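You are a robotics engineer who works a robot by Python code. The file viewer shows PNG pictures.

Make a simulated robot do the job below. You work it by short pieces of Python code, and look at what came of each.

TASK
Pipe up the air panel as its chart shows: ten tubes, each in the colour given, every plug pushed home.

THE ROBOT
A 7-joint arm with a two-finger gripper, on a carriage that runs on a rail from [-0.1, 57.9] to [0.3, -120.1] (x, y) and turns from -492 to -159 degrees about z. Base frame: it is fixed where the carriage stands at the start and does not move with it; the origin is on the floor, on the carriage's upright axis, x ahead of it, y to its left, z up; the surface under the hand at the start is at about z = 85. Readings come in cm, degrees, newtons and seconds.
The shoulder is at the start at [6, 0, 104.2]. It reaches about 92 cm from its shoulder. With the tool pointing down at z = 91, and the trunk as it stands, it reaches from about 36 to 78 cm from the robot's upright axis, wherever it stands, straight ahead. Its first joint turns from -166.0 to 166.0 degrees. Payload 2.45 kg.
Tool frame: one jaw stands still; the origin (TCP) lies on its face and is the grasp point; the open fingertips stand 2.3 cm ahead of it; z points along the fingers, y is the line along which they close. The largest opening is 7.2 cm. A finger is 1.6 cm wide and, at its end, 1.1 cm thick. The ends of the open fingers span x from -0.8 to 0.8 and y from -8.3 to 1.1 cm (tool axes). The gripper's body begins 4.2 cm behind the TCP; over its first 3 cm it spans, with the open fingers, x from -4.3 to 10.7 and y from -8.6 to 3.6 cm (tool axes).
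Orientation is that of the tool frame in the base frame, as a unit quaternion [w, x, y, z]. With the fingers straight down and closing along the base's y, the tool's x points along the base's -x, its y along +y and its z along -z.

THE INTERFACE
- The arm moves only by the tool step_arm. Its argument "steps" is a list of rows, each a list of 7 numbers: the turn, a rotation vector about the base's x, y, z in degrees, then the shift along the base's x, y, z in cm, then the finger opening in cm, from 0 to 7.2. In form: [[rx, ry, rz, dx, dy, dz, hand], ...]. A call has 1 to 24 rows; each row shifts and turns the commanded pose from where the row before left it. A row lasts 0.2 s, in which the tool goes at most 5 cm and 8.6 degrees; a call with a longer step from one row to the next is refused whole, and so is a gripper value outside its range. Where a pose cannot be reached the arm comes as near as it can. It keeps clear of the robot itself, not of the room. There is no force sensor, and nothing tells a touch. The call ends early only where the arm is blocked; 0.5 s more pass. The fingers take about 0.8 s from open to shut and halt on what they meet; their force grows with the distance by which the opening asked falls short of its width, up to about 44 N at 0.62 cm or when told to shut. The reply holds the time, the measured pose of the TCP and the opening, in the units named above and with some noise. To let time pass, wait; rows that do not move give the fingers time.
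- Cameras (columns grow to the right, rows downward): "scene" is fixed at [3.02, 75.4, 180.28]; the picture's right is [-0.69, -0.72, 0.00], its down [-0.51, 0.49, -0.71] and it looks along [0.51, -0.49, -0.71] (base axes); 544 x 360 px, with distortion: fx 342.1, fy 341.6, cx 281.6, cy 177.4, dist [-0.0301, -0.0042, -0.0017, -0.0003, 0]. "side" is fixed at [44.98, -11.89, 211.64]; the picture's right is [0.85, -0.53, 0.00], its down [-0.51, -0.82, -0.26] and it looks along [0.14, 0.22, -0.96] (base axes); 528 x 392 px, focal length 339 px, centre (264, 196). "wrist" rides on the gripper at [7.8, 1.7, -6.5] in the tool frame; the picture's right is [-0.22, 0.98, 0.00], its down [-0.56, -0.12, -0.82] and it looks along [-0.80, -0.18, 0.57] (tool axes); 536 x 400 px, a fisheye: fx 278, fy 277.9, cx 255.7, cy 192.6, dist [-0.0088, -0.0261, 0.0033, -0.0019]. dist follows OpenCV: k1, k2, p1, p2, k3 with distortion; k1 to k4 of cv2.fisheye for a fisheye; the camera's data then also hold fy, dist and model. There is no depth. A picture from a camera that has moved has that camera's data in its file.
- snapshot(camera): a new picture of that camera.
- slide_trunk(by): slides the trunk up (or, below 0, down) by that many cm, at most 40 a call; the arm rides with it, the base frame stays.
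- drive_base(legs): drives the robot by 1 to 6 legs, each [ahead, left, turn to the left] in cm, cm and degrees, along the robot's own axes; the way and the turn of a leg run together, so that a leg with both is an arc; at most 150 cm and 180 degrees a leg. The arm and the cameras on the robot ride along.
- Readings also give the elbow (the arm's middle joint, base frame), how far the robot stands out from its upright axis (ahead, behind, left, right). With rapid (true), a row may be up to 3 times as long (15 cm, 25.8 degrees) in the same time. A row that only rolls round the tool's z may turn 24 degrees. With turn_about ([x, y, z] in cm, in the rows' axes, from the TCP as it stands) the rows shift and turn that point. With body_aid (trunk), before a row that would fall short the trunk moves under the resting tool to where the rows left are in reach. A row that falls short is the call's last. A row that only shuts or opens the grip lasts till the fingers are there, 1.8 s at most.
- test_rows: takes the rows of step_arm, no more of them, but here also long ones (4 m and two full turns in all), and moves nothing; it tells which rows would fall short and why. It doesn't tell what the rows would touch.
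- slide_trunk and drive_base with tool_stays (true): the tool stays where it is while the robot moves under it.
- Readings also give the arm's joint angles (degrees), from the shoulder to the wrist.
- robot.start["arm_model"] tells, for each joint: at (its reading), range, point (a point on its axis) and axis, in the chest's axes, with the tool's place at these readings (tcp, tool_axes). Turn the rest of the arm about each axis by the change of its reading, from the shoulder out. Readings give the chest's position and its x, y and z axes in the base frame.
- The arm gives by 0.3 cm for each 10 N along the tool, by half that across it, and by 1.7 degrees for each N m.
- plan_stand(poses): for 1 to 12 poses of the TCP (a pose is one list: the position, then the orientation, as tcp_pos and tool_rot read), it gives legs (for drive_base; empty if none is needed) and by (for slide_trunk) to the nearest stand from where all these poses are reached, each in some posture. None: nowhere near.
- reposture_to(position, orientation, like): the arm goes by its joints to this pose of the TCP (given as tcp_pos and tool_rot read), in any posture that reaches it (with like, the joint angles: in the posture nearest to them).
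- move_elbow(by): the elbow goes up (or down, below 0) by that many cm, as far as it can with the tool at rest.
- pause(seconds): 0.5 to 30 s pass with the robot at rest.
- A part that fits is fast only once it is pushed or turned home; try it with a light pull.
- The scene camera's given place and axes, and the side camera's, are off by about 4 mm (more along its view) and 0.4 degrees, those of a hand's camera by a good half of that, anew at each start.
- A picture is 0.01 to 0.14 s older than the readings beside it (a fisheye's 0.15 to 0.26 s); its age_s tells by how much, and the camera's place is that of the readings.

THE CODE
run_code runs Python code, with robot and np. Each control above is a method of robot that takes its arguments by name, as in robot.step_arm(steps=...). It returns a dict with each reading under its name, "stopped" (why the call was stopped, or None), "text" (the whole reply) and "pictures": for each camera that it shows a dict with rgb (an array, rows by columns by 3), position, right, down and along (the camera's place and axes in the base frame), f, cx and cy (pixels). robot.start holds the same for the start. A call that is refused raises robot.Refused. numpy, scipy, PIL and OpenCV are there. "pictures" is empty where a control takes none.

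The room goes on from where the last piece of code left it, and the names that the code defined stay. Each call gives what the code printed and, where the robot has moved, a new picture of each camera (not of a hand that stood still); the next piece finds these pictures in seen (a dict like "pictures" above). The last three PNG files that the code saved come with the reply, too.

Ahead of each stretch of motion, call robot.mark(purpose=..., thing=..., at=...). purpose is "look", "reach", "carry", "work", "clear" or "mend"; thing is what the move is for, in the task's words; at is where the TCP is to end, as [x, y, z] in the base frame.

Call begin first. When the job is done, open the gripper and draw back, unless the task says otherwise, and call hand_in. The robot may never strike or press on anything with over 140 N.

Request:
begin()

```text
The code runs in /workdir/runs/start0.
time: 0.0
tcp_pos: [41.21, -10.18, 128.43]
tool_rot: [0.001, 0.0, 1.0, 0.0]
width: 7.2
joint angles: [7.1, 0.4, -9.1, 92.9, -32.9, 104.8, -49.3]
elbow: [10.35, -1.26, 144.83]
trunk travel left (down, up): [-52.5, 6.5]
robot x, y, heading: [-0.33, -0.26, -0.1]
stands out: [47.7, 22.8, 78.9, 141.1]
chest position: [-0.06, 0.03, 104.36]
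chest axes: [[1.0, 0.0, 0.0], [0.0, 1.0, 0.0], [0.0, 0.0, 1.0]]
at 0 s; pictures: scene, wrist, side
```

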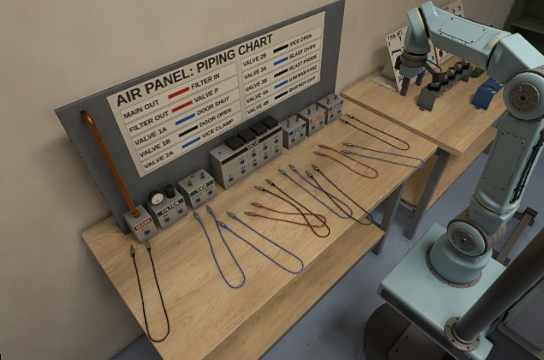

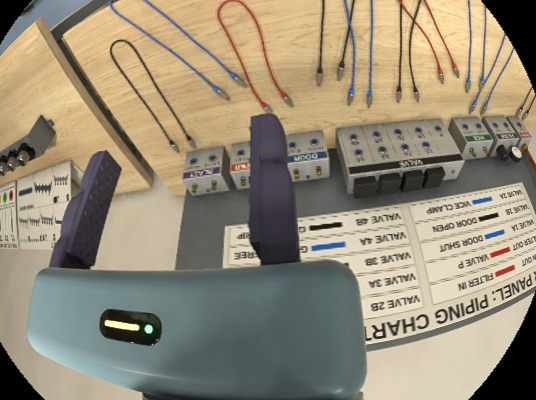

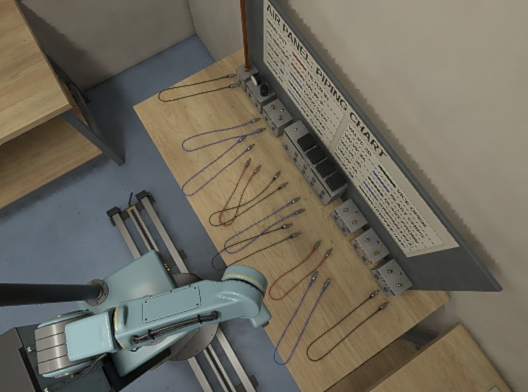

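```python
import cv2, json
from PIL import Image
print(robot.start.keys())
for k,v in robot.start.items():
    if k!='pictures': print(k, v)
for c,p in robot.start['pictures'].items():
    print(c, {k:(v if k!='rgb' else v.shape) for k,v in p.items()})
def up(img, box=None, s=3, name='a.png'):
    if box: img=img[box[1]:box[3], box[0]:box[2]]
    im=cv2.resize(img,None,fx=s,fy=s,interpolation=cv2.INTER_CUBIC)
    Image.fromarray(im).save(name)
P=robot.start['pictures']
up(P['scene']['rgb'],(50,0,450,360),4,'a.png')
up(P['wrist']['rgb'][::-1,::-1].copy(),None,3,'b.png')
up(P['side']['rgb'],(120,0,480,392),4,'c.png')
```

```text
dict_keys(['stopped', 'text', 'time', 'tcp_pos', 'tool_rot', 'width', 'joint angles', 'elbow', 'trunk travel left (down, up)', 'robot x, y, heading', 'stands out', 'chest position', 'chest axes', 'pictures', 'arm_model'])
stopped None
text time: 0.0
tcp_pos: [41.21, -10.18, 128.43]
tool_rot: [0.001, 0.0, 1.0, 0.0]
width: 7.2
joint angles: [7.1, 0.4, -9.1, 92.9, -32.9, 104.8, -49.3]
elbow: [10.35, -1.26, 144.83]
trunk travel left (down, up): [-52.5, 6.5]
robot x, y, heading: [-0.33, -0.26, -0.1]
stands out: [47.7, 22.8, 78.9, 141.1]
chest position: [-0.06, 0.03, 104.36]
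chest axes: [[1.0, 0.0, 0.0], [0.0, 1.0, 0.0], [0.0, 0.0, 1.0]]
time 0.0
tcp_pos [41.21, -10.18, 128.43]
tool_rot [0.001, 0.0, 1.0, 0.0]
width 7.2
joint angles [7.1, 0.4, -9.1, 92.9, -32.9, 104.8, -49.3]
elbow [10.35, -1.26, 144.83]
trunk travel left (down, up) [-52.5, 6.5]
robot x, y, heading [-0.33, -0.26, -0.1]
stands out [47.7, 22.8, 78.9, 141.1]
chest position [-0.06, 0.03, 104.36]
chest axes [[1.0, 0.0, 0.0], [0.0, 1.0, 0.0], [0.0, 0.0, 1.0]]
arm_model {'at': [7.15, 0.45, -9.14, 92.93, -32.91, 104.77, -49.27], 'range': [[-164.0, 164.0], [-84.0, 118.0], [-147.0, 147.0], [2.0, 147.0], [-164.0, 164.0], [-164.0, 164.0], [-172.0, 172.0]], 'point': [[6.0, 0.0, -16.84], [6.0, 0.0, 0.0], [6.09, -0.01, 12.18], [9.99, -1.11, 40.56], [20.15, -4.08, 43.77], [41.26, -10.25, 42.47], [41.27, -10.25, 35.47]], 'axis': [[0.0, 0.0, -1.0], [0.1244, 0.9922, 0.0], [0.0078, -0.001, 1.0], [0.2805, 0.9599, -0.0013], [0.9582, -0.2801, -0.0589], [0.6564, 0.5649, -0.5], [0.0002, 0.0001, -1.0]], 'slides': [False, False, False, False, False, False, False], 'tcp': [41.27, -10.25, 24.31], 'tool_axes': [[-1.0, 0.0001, -0.0002], [0.0001, 1.0, 0.0001], [0.0002, 0.0001, -1.0]]}
scene {'position': array([  3.02,  75.4 , 180.28]), 'right': array([-0.6914, -0.7224,  0.    ]), 'down': array([-0.51  ,  0.4881, -0.7082]), 'along': array([ 0.5117, -0.4897, -0.706 ]), 'f': 342.1, 'cx': 281.6, 'cy': 177.4, 'fy': 341.6, 'dist': array([-0.0301, -0.0042, -0.0017, -0.0003,  0.    ]), 'model': 'radial', 'age_s': 0.109, 'rgb': (360, 544, 3)}
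wrist {'position': array([ 33.44,  -8.53, 135.05]), 'right': array([0.2175, 0.976 , 0.001 ]), 'down': array([ 0.5581, -0.1253,  0.8203]), 'along': array([ 0.8007, -0.1779, -0.572 ]), 'f': 278.0, 'cx': 255.7, 'cy': 192.6, 'fy': 277.9, 'dist': array([-0.0088, -0.0261,  0.0033, -0.0019]), 'model': 'fisheye', 'age_s': 0.18, 'rgb': (400, 536, 3)}
side {'position': array([ 44.98, -11.89, 211.64]), 'right': array([ 0.8475, -0.5307,  0.    ]), 'down': array([-0.512 , -0.8176, -0.2635]), 'along': array([ 0.1399,  0.2233, -0.9647]), 'f': 338.6, 'cx': 264.0, 'cy': 196.0, 'age_s': 0.106, 'rgb': (392, 528, 3)}
at 0 s; pictures: a.png, b.png, c.png
```

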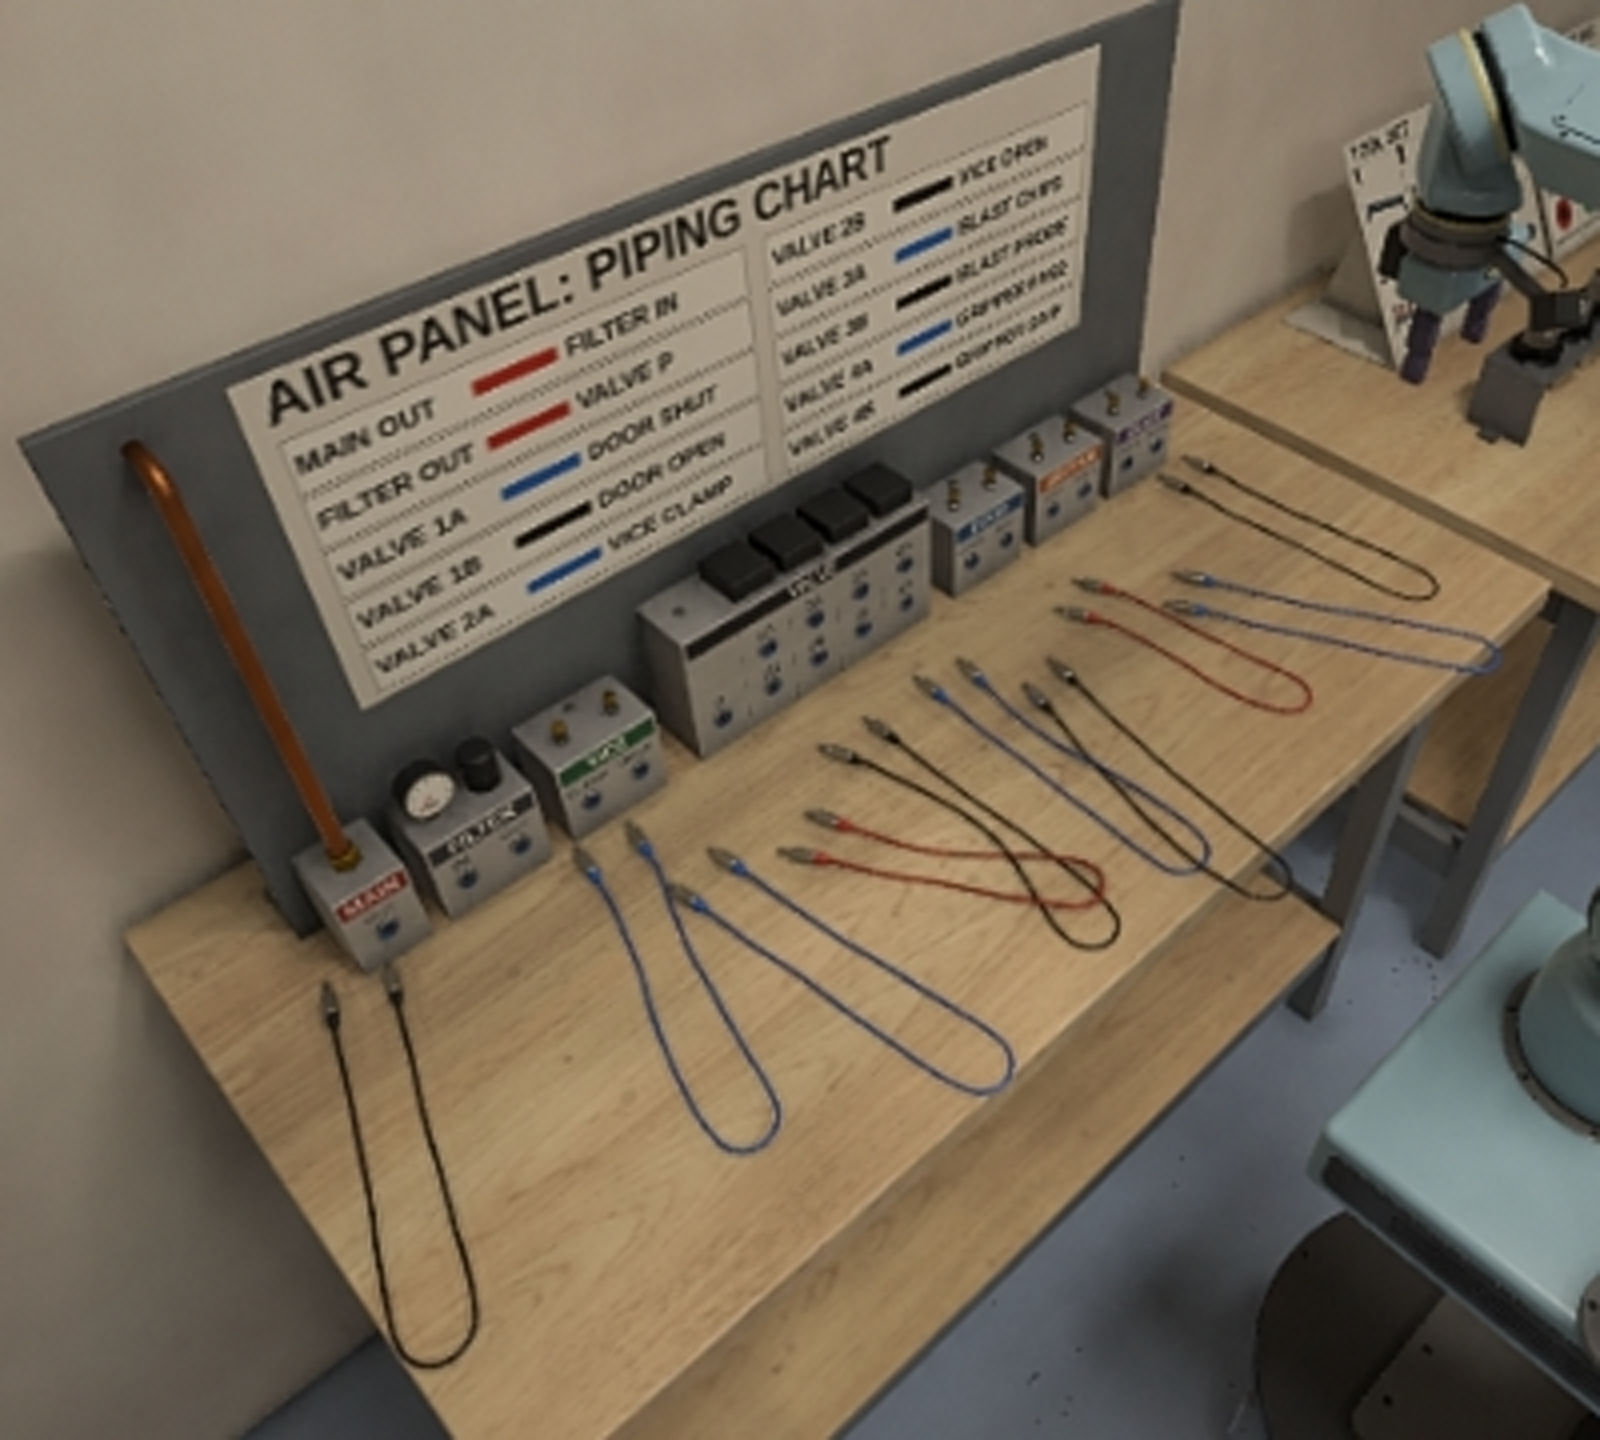

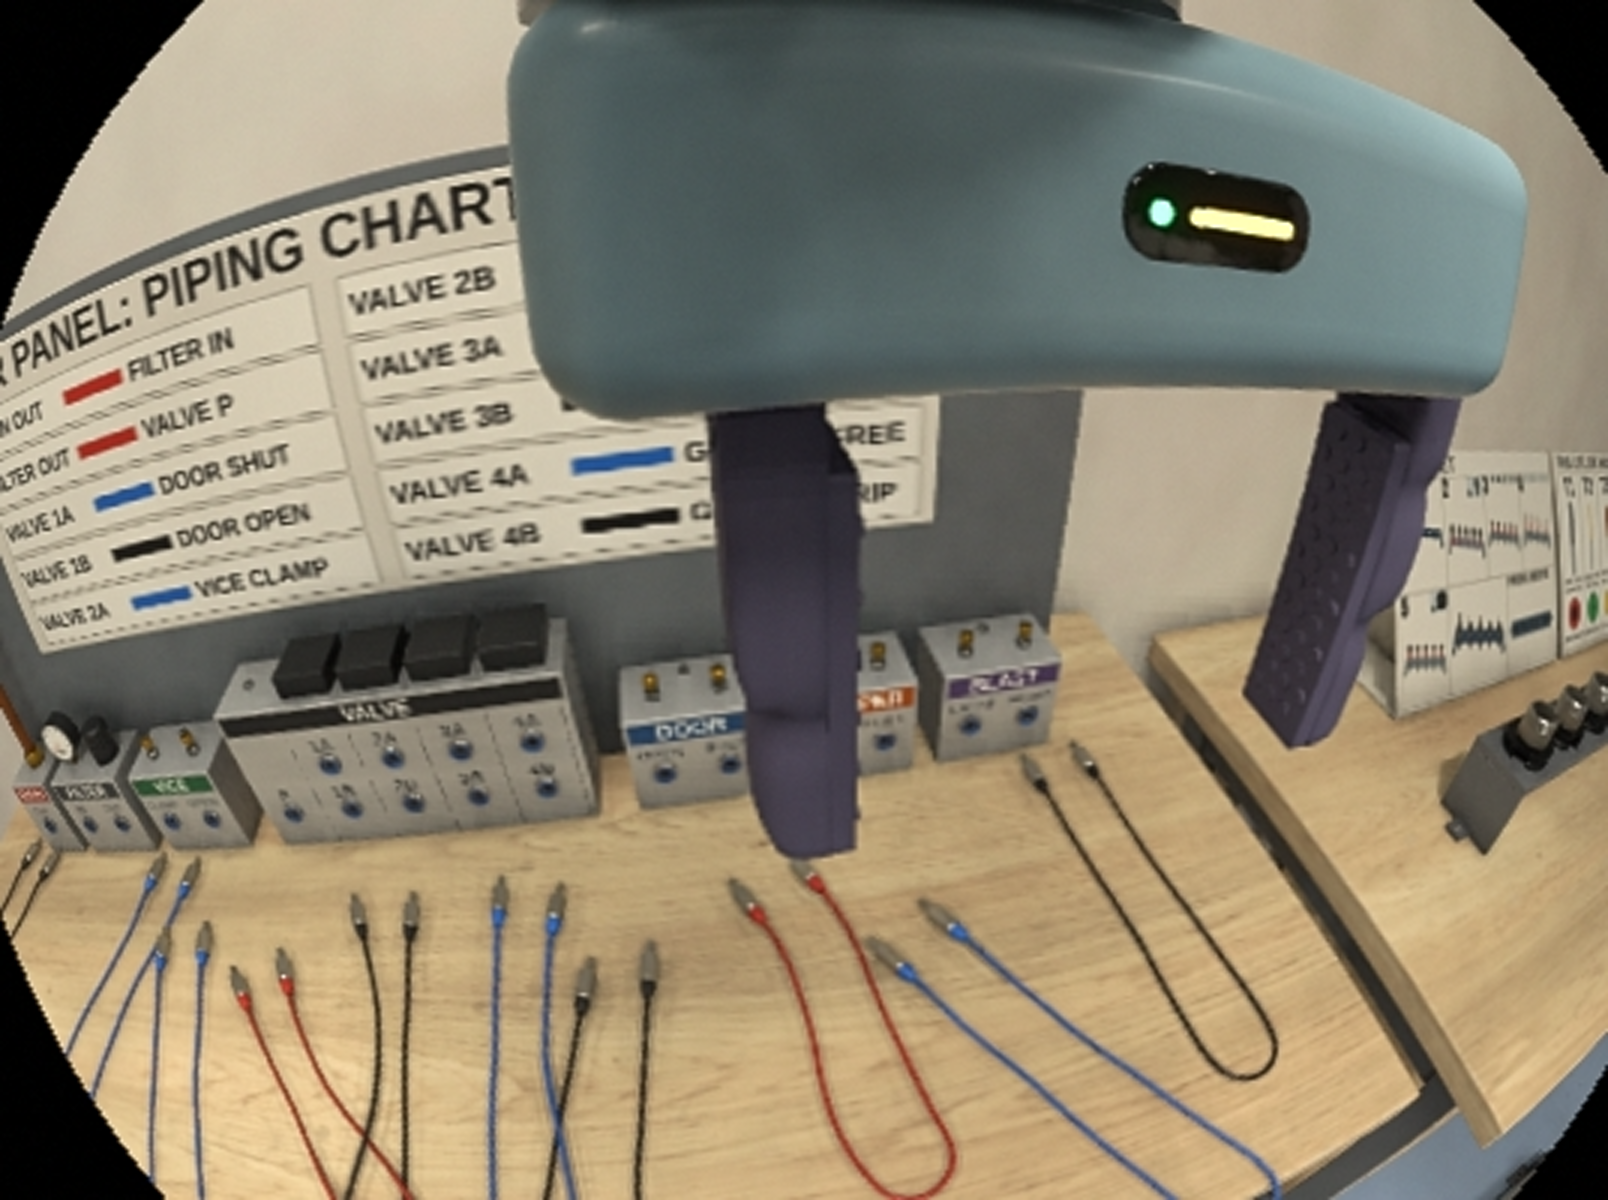

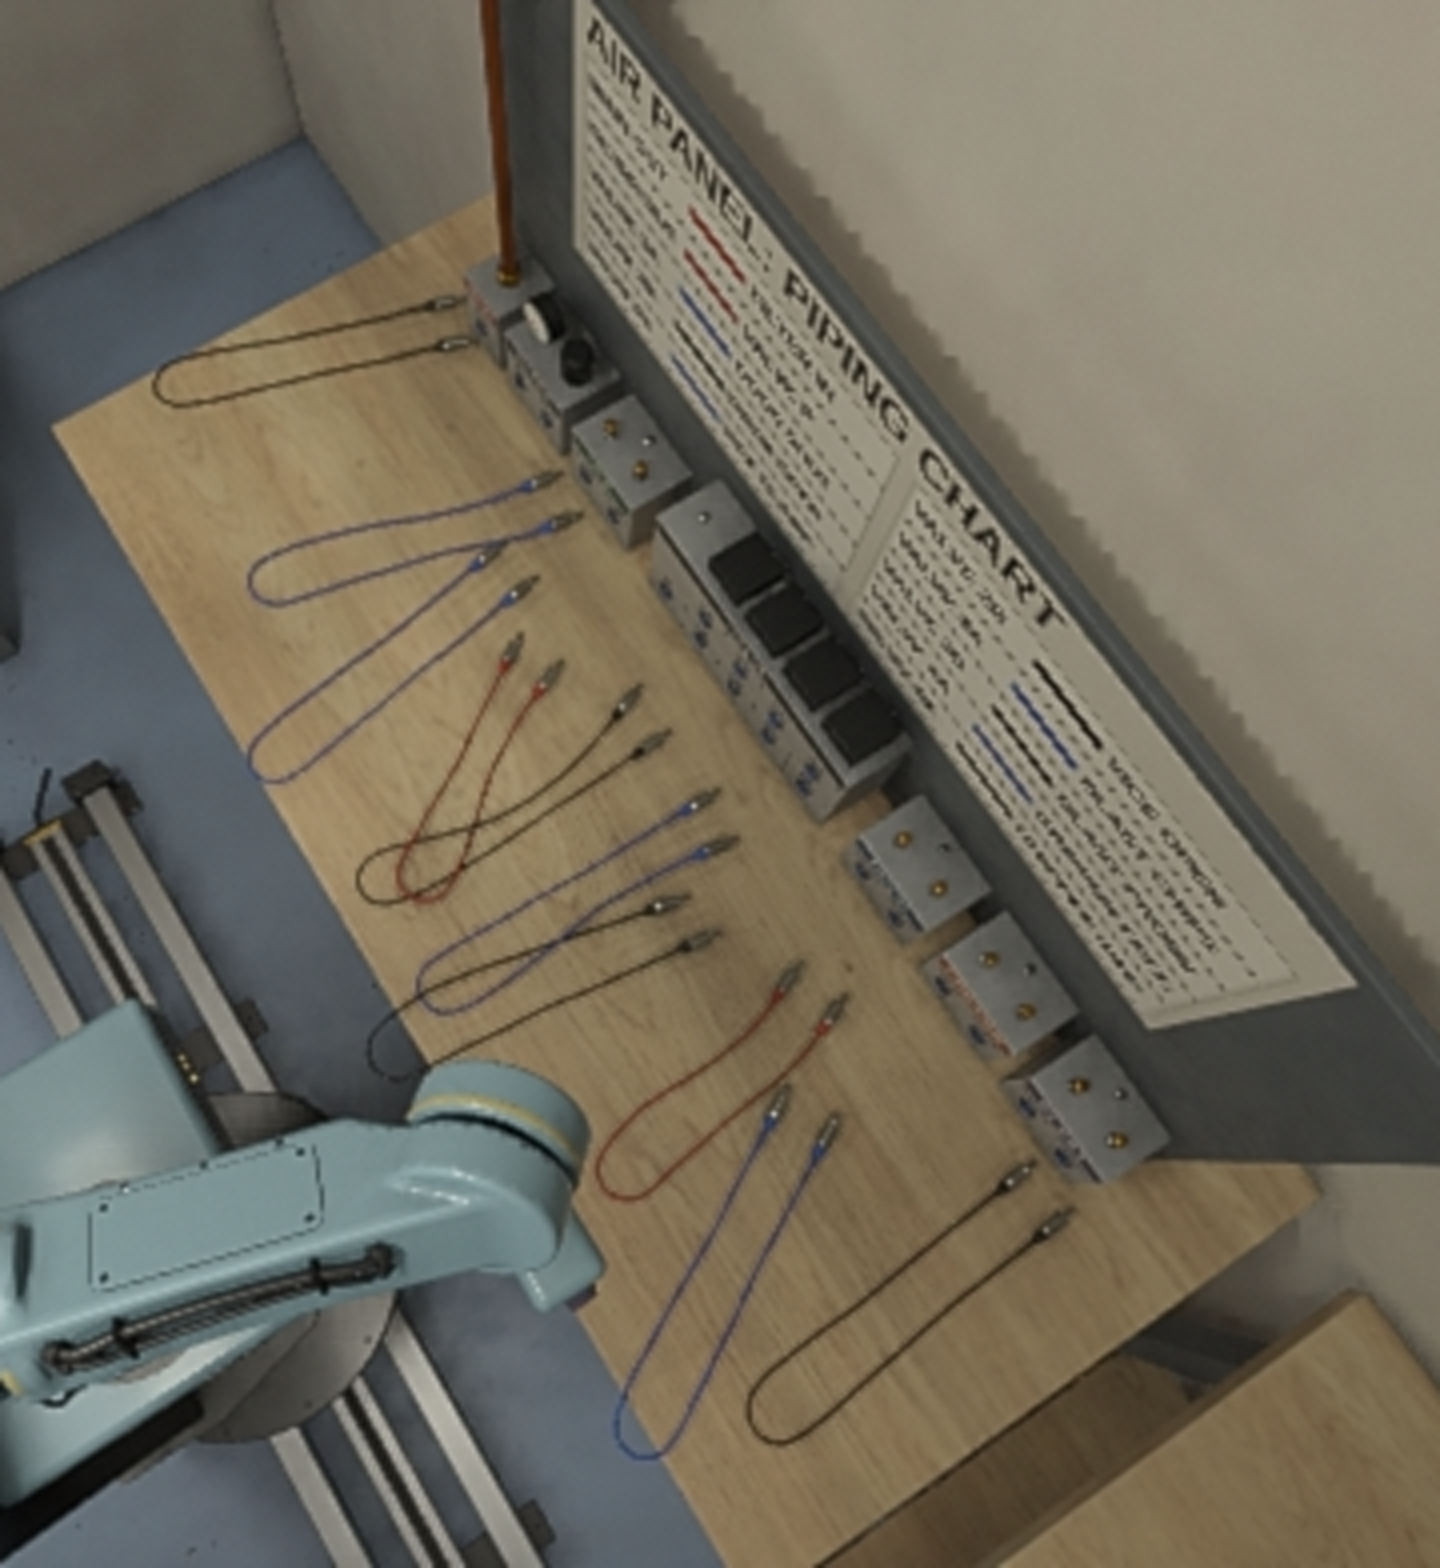

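```python
import time
from scipy.spatial.transform import Rotation as Rot
from scipy.optimize import least_squares
def snap(cam,n=1):
    ims=[];ps=[]
    for i in range(n):
        r=robot.snapshot(camera=cam); p=r['pictures'][cam]; ims.append(p['rgb'].astype(np.float32)); ps.append(p)
    q=dict(p); q['rgb']=np.clip(np.mean(ims,0)+0.5,0,255).astype(np.uint8); q['f32']=np.mean(ims,0)
    for k in ['position','right','down','along']: q[k]=np.mean([x[k] for x in ps],0)
    q['r']={k:v for k,v in r.items() if k!='pictures'}
    return q
t=time.time()
S0=snap('scene',8);D0=snap('side',8);W0=snap('wrist',8)
print(time.time()-t, W0['r'])
def Rc(p):
    M=np.array([p['right'],p['down'],p['along']]).T
    u,s,vt=np.linalg.svd(M); return u@vt
def proj(p,X):
    X=np.atleast_2d(np.array(X,float)); c=(X-p['position'])@Rc(p)
    fy=p.get('fy',p['f']); m=p.get('model')
    if m=='fisheye':
        r=np.hypot(c[:,0],c[:,1]); th=np.arctan2(r,c[:,2]); k=p['dist']
        td=th*(1+k[0]*th**2+k[1]*th**4+k[2]*th**6+k[3]*th**8); s=td/np.maximum(r,1e-9)
        x=c[:,0]*s;y=c[:,1]*s
    else:
        x=c[:,0]/c[:,2];y=c[:,1]/c[:,2]
        if m=='radial':
            k1,k2,p1,p2,k3=p['dist'];r2=x*x+y*y;g=1+k1*r2+k2*r2**2+k3*r2**3
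            x,y=x*g+2*p1*x*y+p2*(r2+2*x*x), y*g+p1*(r2+2*y*y)+2*p2*x*y
    return np.stack([p['f']*x+p['cx'],fy*y+p['cy']],1)
def ray(p,uv):
    uv=np.atleast_2d(np.array(uv,float)); fy=p.get('fy',p['f']); m=p.get('model')
    x=(uv[:,0]-p['cx'])/p['f'];y=(uv[:,1]-p['cy'])/fy
    if m=='fisheye':
        td=np.hypot(x,y);th=td.copy();k=p['dist']
        for i in range(30): th=td/(1+k[0]*th**2+k[1]*th**4+k[2]*th**6+k[3]*th**8)
        s=np.sin(th)/np.maximum(td,1e-9); c=np.stack([x*s,y*s,np.cos(th)],1)
    else:
        if m=='radial':
            K=np.array([[p['f'],0,p['cx']],[0,fy,p['cy']],[0,0,1]])
            q=cv2.undistortPoints(uv.reshape(-1,1,2),K,np.array(p['dist'])).reshape(-1,2);x,y=q[:,0],q[:,1]
        c=np.stack([x,y,np.ones_like(x)],1);c/=np.linalg.norm(c,axis=1)[:,None]
    return c@Rc(p).T
def onplane(p,uv,val,ax=2):
    d=ray(p,uv);t=(val-p['position'][ax])/d[:,ax];return p['position']+d*t[:,None]
def tri(obs):
    A=np.zeros((3,3));b=np.zeros(3)
    for p,uv in obs:
        d=ray(p,uv)[0];M=np.eye(3)-np.outer(d,d);A+=M;b+=M@p['position']
    X=np.linalg.solve(A,b)
    return X,[np.round(proj(p,X)[0]-uv,1) for p,uv in obs]
def ortho(p,o,eu,ev,w,h,res):
    U,V=np.meshgrid(np.arange(0,w,1/res),np.arange(0,h,1/res))
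    X=np.array(o)+U.reshape(-1,1)*np.array(eu)+V.reshape(-1,1)*np.array(ev)
    uv=proj(p,X).astype(np.float32)
    return cv2.remap(p['rgb'],uv[:,0].reshape(U.shape),uv[:,1].reshape(U.shape),cv2.INTER_CUBIC)
def save(im,n): Image.fromarray(np.ascontiguousarray(im)).save(n)
def topview(p,z=85.4,x0=85,y0=70,w=130,h=60,res=12,grid=10):
    im=ortho(p,[x0,y0,z],[0,-1,0],[-1,0,0],w,h,res).copy()
    for y in range(int(np.ceil((y0-w)/grid))*grid,int(y0)+1,grid):
        u=int((y0-y)*res);cv2.line(im,(u,0),(u,12),(255,255,0),1);cv2.putText(im,str(y),(u+2,24),0,0.45,(255,255,0),1)
        for x in range(int(np.ceil((x0-h)/grid))*grid,int(x0)+1,grid):
            v=int((x0-x)*res);cv2.drawMarker(im,(u,v),(0,255,255),0,7,1)
    for x in range(int(np.ceil((x0-h)/grid))*grid,int(x0)+1,grid):
        v=int((x0-x)*res);cv2.putText(im,str(x),(2,v),0,0.45,(255,255,0),1)
    return im
save(topview(S0,x0=90,y0=80,w=140,h=65),'a.png');save(topview(D0,x0=90,y0=80,w=140,h=65),'b.png');save(topview(W0,x0=90,y0=80,w=140,h=65),'c.png')
```

```text
11.653085708618164 {'stopped': None, 'text': 'taken', 'taken': ''}
at 0 s; pictures: a.png, b.png, c.png
```

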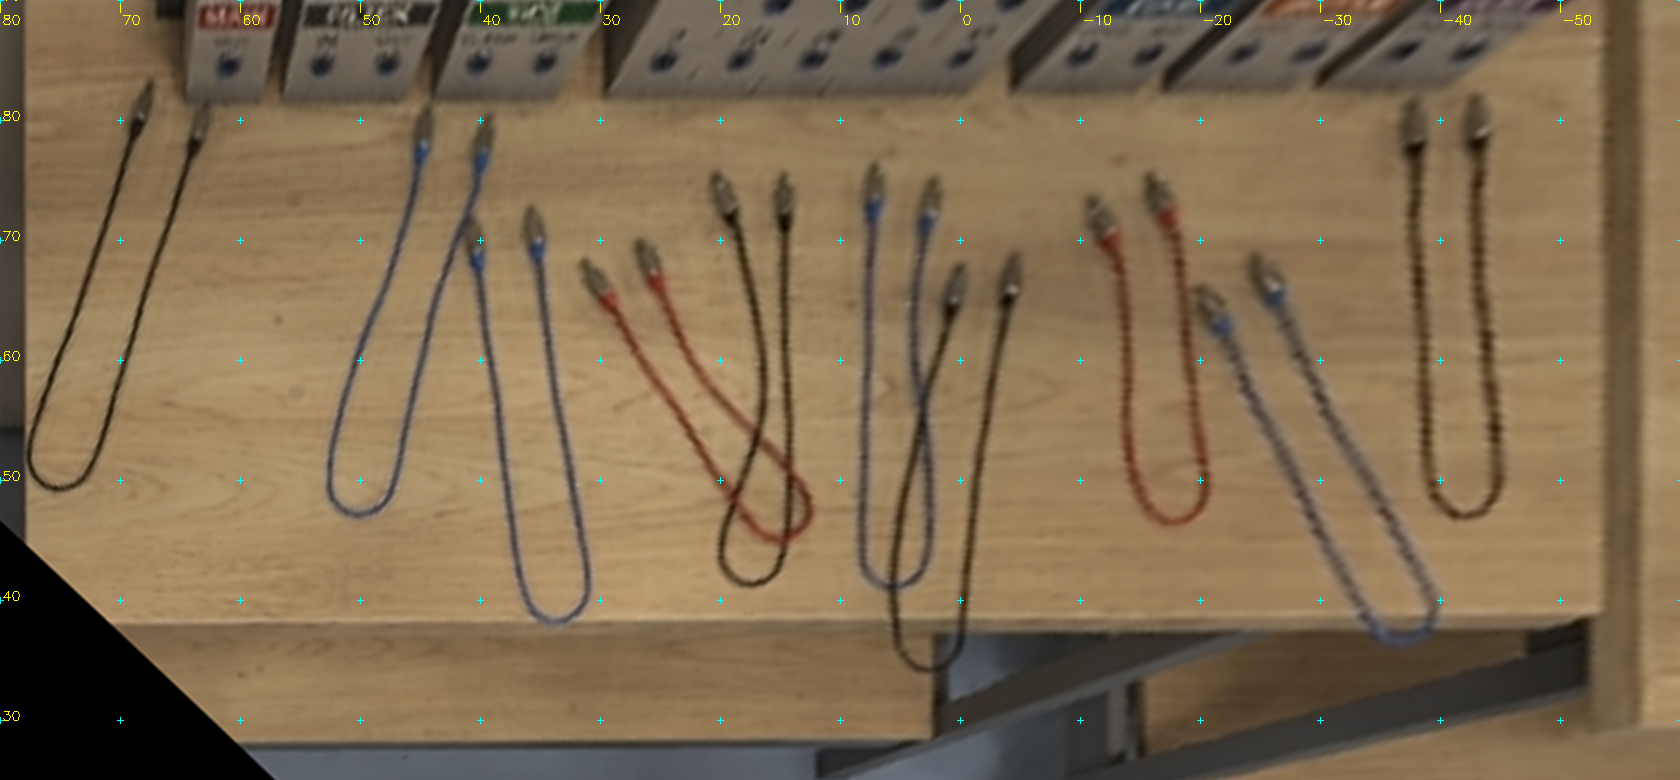

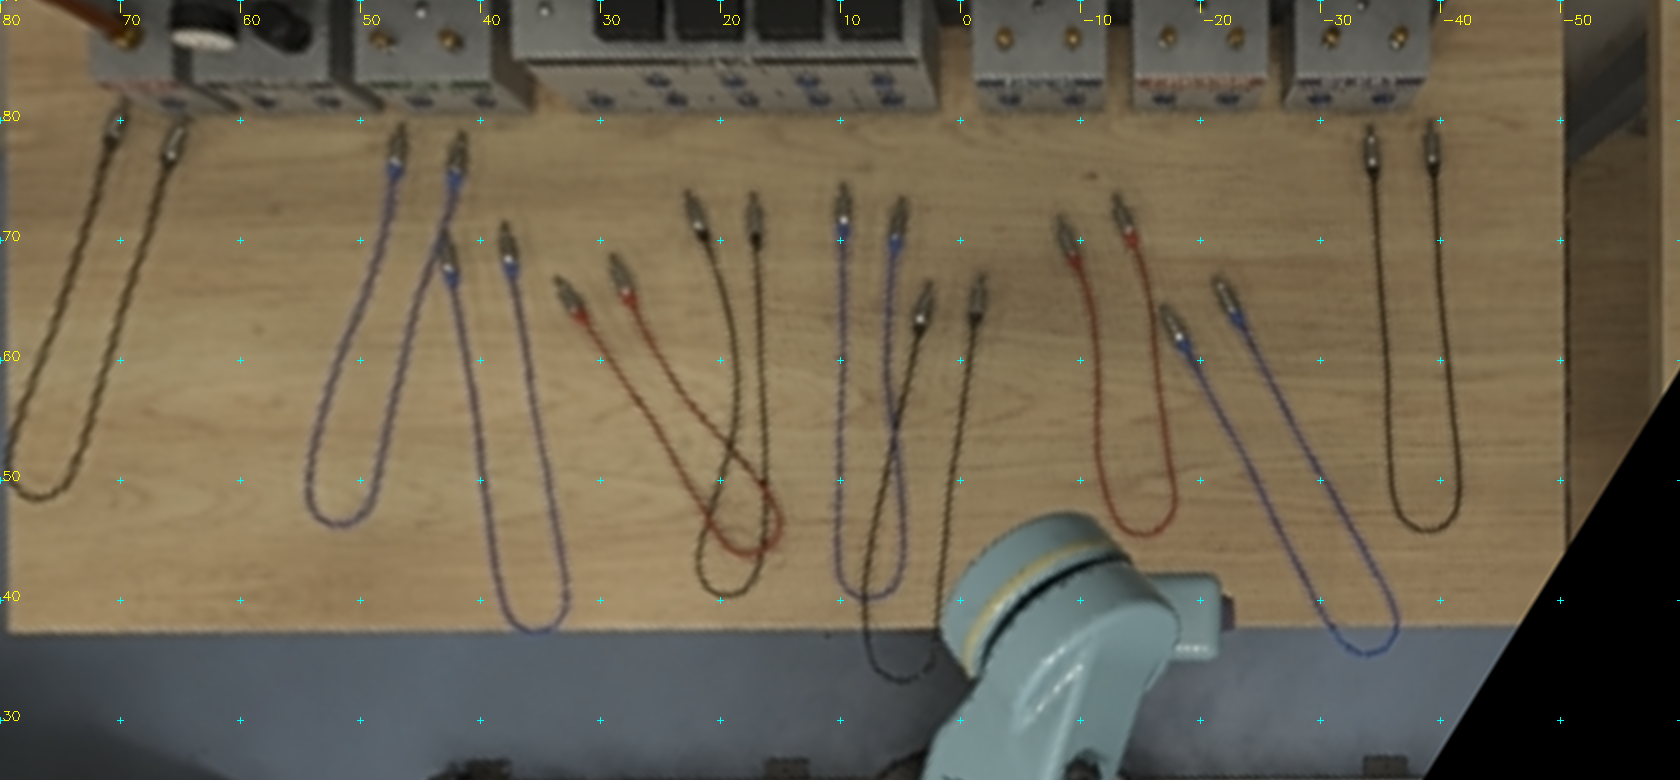

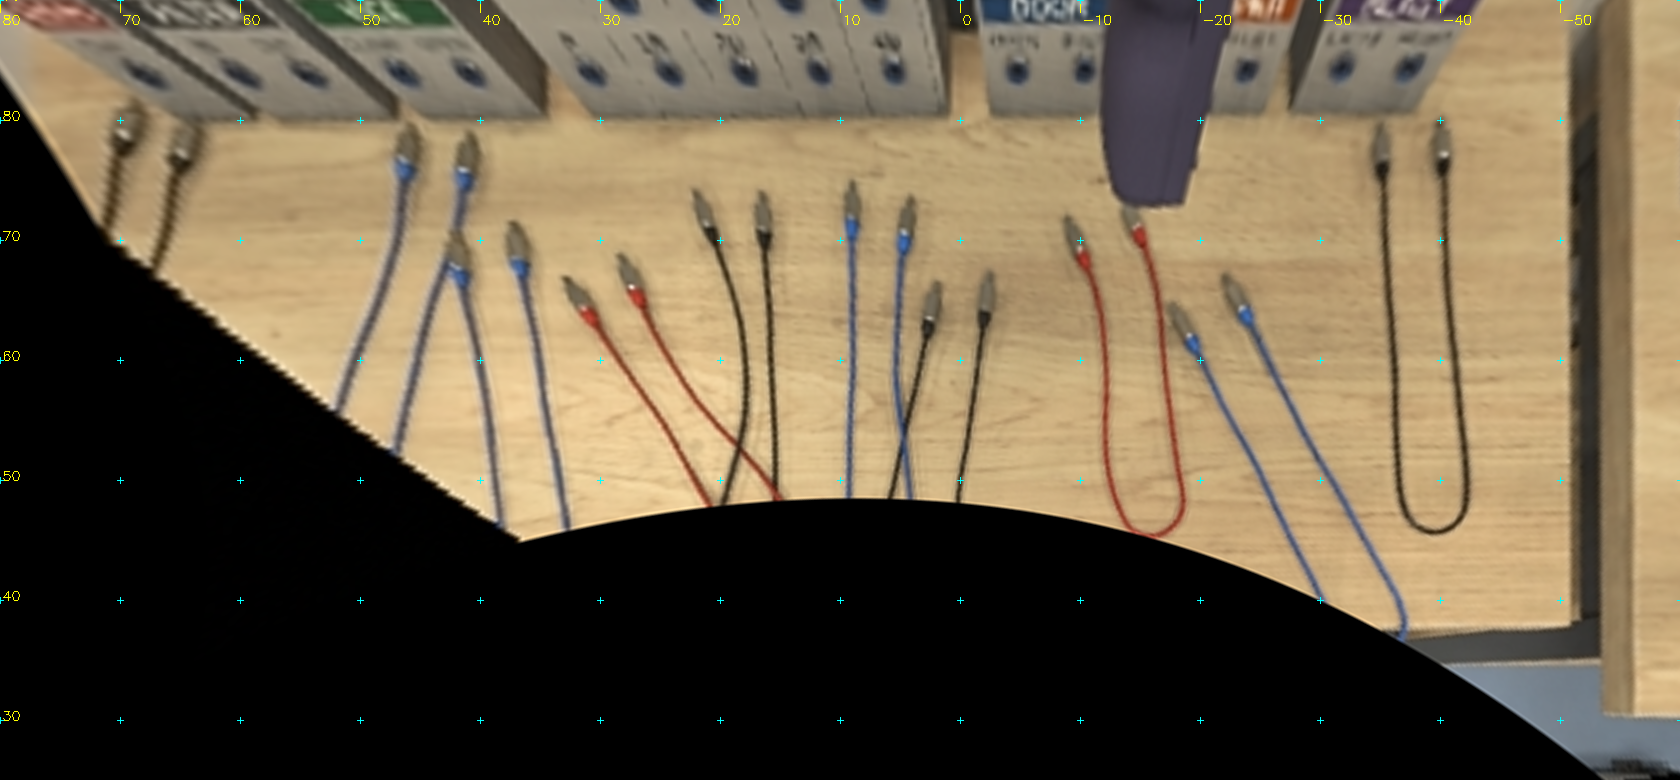

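```python
def crop(p,box,s,name=None,grid=10,flip=False):
    img=p['rgb'][box[1]:box[3], box[0]:box[2]]
    im=cv2.resize(img,None,fx=s,fy=s,interpolation=cv2.INTER_CUBIC).copy()
    if grid:
        for u in range((box[0]//grid+1)*grid,box[2],grid):
            x=int((u-box[0]+0.5)*s);cv2.line(im,(x,0),(x,8),(255,255,0),1);cv2.putText(im,str(u),(x-12,20),0,0.4,(255,255,0),1)
        for v in range((box[1]//grid+1)*grid,box[3],grid):
            y=int((v-box[1]+0.5)*s);cv2.line(im,(0,y),(8,y),(255,255,0),1);cv2.putText(im,str(v),(10,y+4),0,0.4,(255,255,0),1)
    if name: save(im,name)
    return im
crop(S0,(370,0,490,120),10,'a.png')
def frontview(p,x=80.0,y0=70,z0=103,w=112,h=20,res=15):
    im=ortho(p,[x,y0,z0],[0,-1,0],[0,0,-1],w,h,res).copy()
    for y in range(int(np.ceil((y0-w)/5))*5,int(y0)+1,5):
        u=int((y0-y)*res);cv2.line(im,(u,0),(u,12),(255,255,0),1);cv2.putText(im,str(y),(u+2,24),0,0.45,(255,255,0),1)
    for z in range(int(np.ceil((z0-h)/5))*5,int(z0)+1,5):
        v=int((z0-z)*res);cv2.line(im,(0,v),(12,v),(255,255,0),1);cv2.putText(im,str(z),(14,v),0,0.45,(255,255,0),1)
    return im
save(np.vstack([frontview(S0),frontview(D0),frontview(W0)]),'b.png')
crop(W0,(170,100,536,220),5,'c.png')
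```

```text
at 0 s; pictures: a.png, b.png, c.png
```

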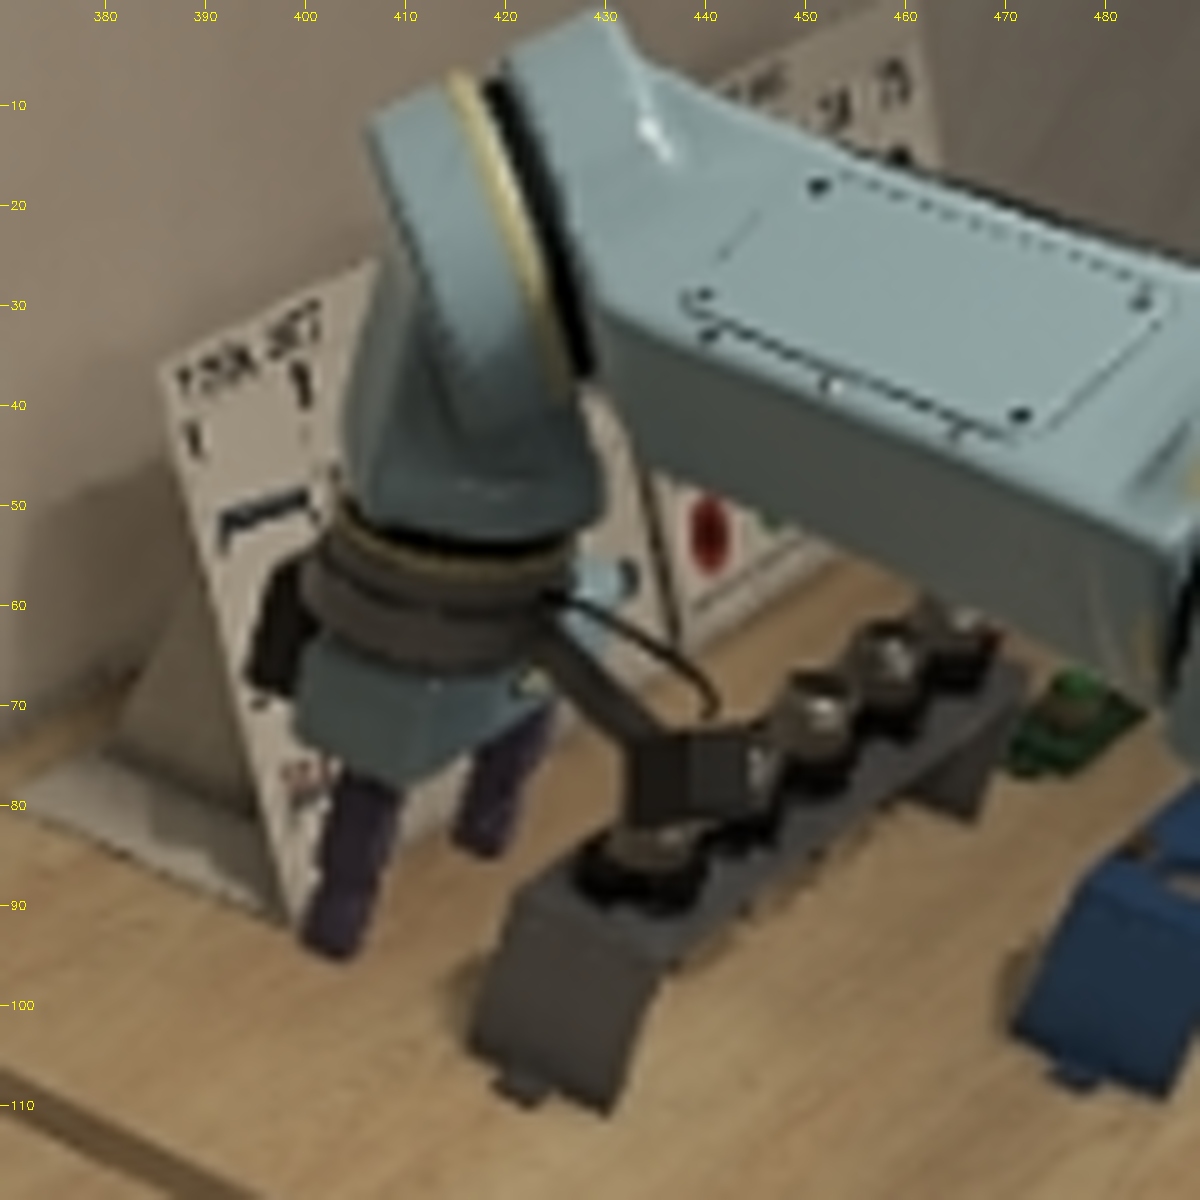

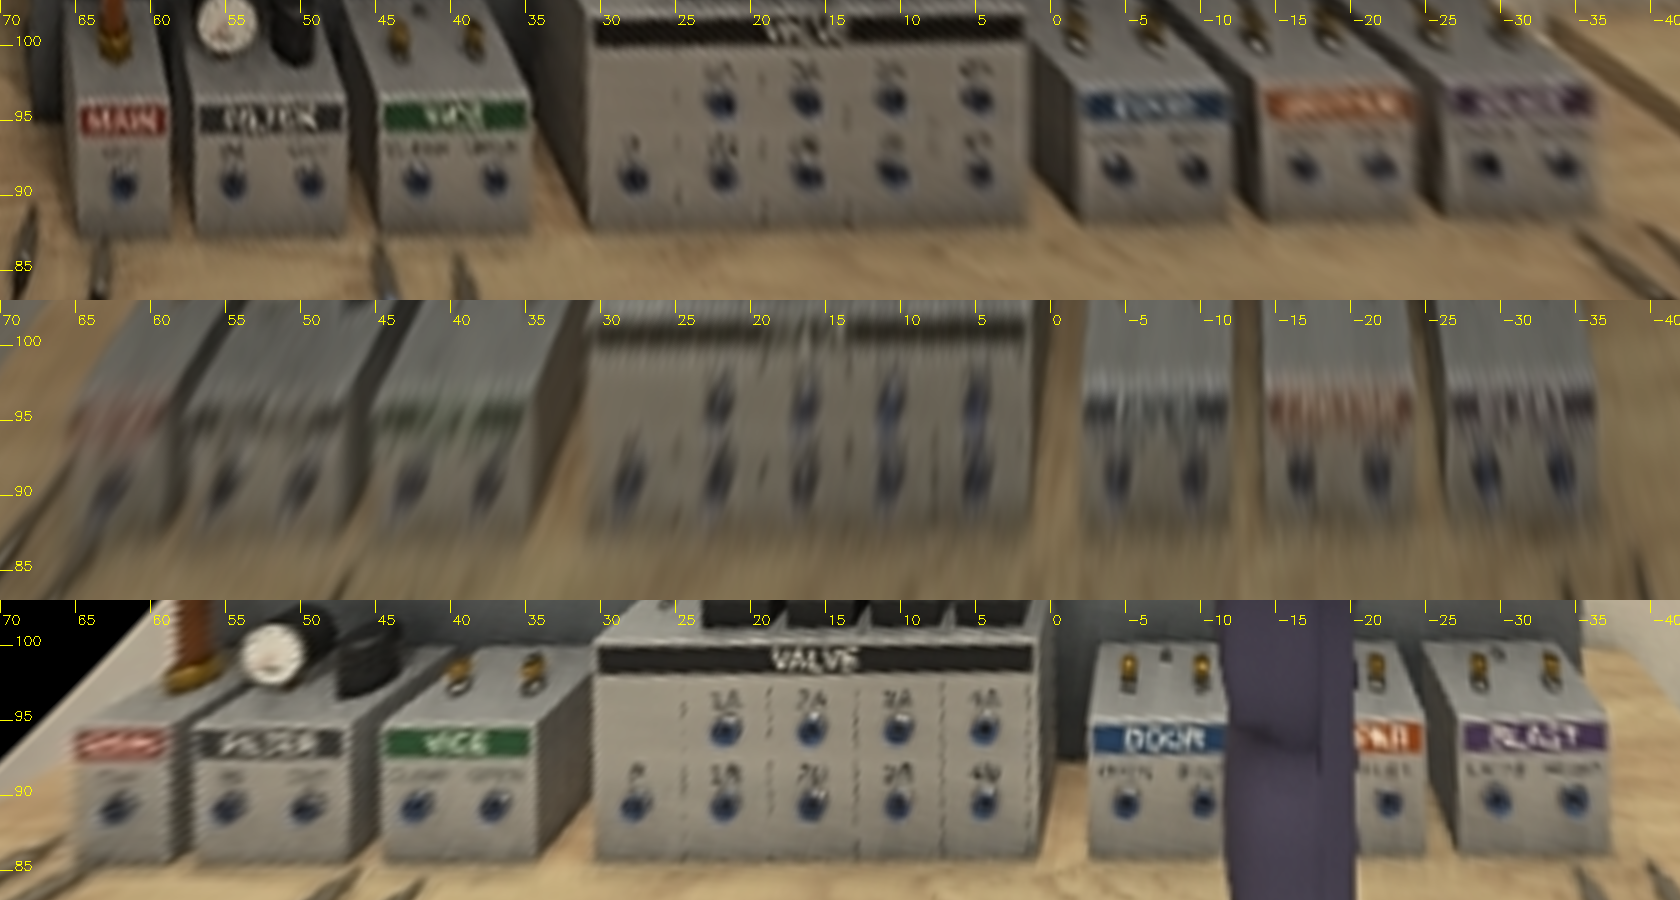

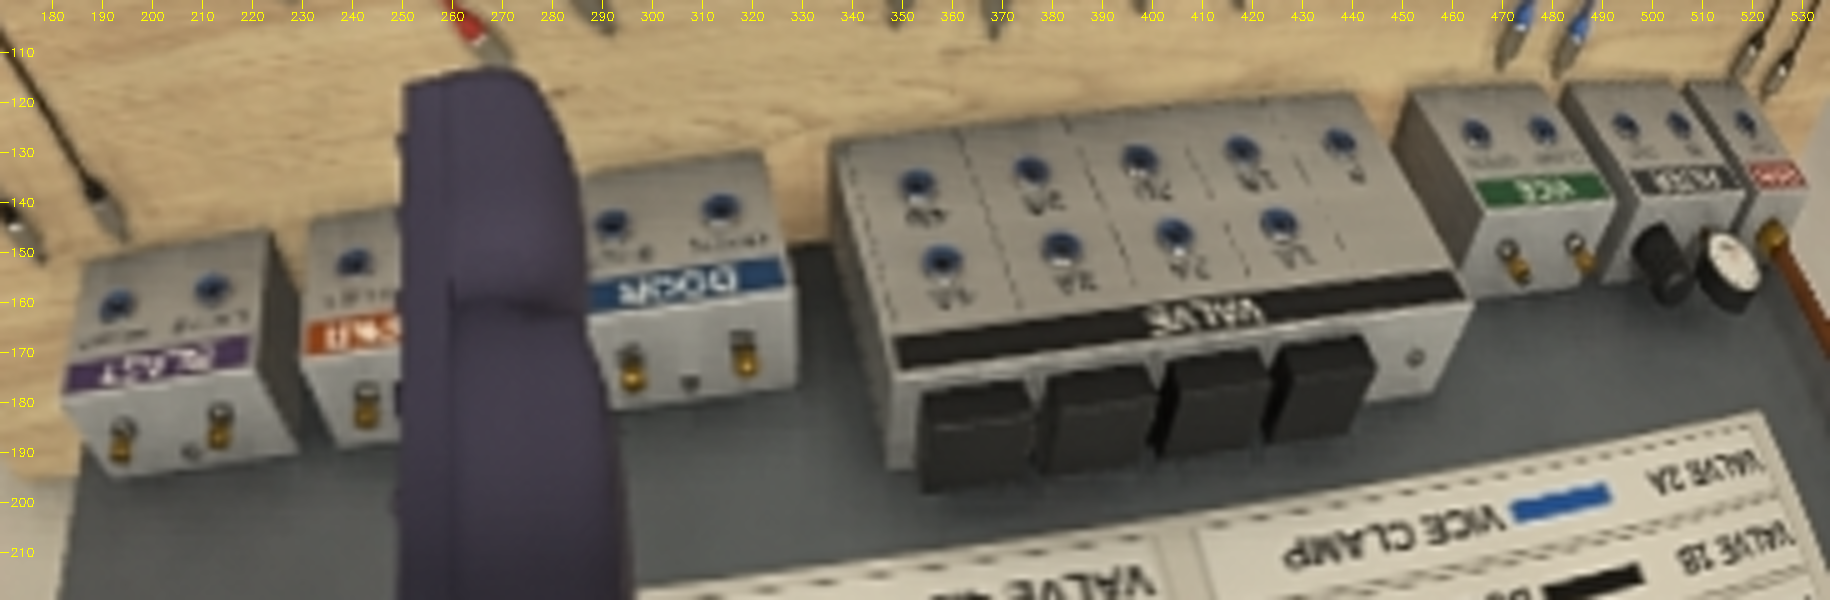

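```python
def q2R(q): return Rot.from_quat([q[1],q[2],q[3],q[0]]).as_matrix()
def R2q(R):
    q=Rot.from_matrix(R).as_quat(); return [q[3],q[0],q[1],q[2]]
T0=np.array(robot.start['tcp_pos']);R0=q2R(robot.start['tool_rot'])
def drawpts(im,p,box,s,X,col=(0,255,0),line=False,off=(0,0)):
    uv=proj(p,X)+off; q=[(int((u-box[0]+.5)*s),int((v-box[1]+.5)*s)) for u,v in uv]
    if line:
        for a,b in zip(q[:-1],q[1:]): cv2.line(im,a,b,col,1,cv2.LINE_AA)
    else:
        for a in q: cv2.drawMarker(im,a,col,0,9,1)
def boxlines(x,y,z):
    L=[]
    for zz in z: L.append([[x[0],y[0],zz],[x[1],y[0],zz],[x[1],y[1],zz],[x[0],y[1],zz],[x[0],y[0],zz]])
    for xx in x:
        for yy in y: L.append([[xx,yy,z[0]],[xx,yy,z[1]]])
    return [np.array(l,float) for l in L]
box=(380,30,460,110);s=14
im=crop(S0,box,s)
for l in boxlines((-.8,.8),(0,1.1),(2.3,-4.2))+boxlines((-.8,.8),(-8.3,-7.2),(2.3,-4.2)): drawpts(im,S0,box,s,T0+l@R0.T,line=True)
for l in boxlines((-4.3,10.7),(-8.6,3.6),(-4.2,-7.2)): drawpts(im,S0,box,s,T0+l@R0.T,(255,0,0),line=True)
drawpts(im,S0,box,s,[W0['position']])
save(im,'a.png')
box=(0,0,536,400);s=3
im=crop(W0,box,s,grid=50)
for l in boxlines((-.8,.8),(0,1.1),(2.3,-4.2))+boxlines((-.8,.8),(-8.3,-7.2),(2.3,-4.2)):
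    l=np.vstack([np.linspace(a,b,10) for a,b in zip(l[:-1],l[1:])]);drawpts(im,W0,box,s,T0+l@R0.T,line=True)
for xx in [1.5,2,2.5,3]:
    drawpts(im,W0,box,s,T0+np.linspace([xx,-8.6,-4.2],[xx,2.5,-4.2],20)@R0.T,(255,0,0),line=True)
save(im,'b.png')
save(np.hstack([crop(S0,(290,180,380,250),9),crop(D0,(200,195,290,265),9)]),'c.png')
```

```text
at 0 s; pictures: a.png, b.png, c.png
```

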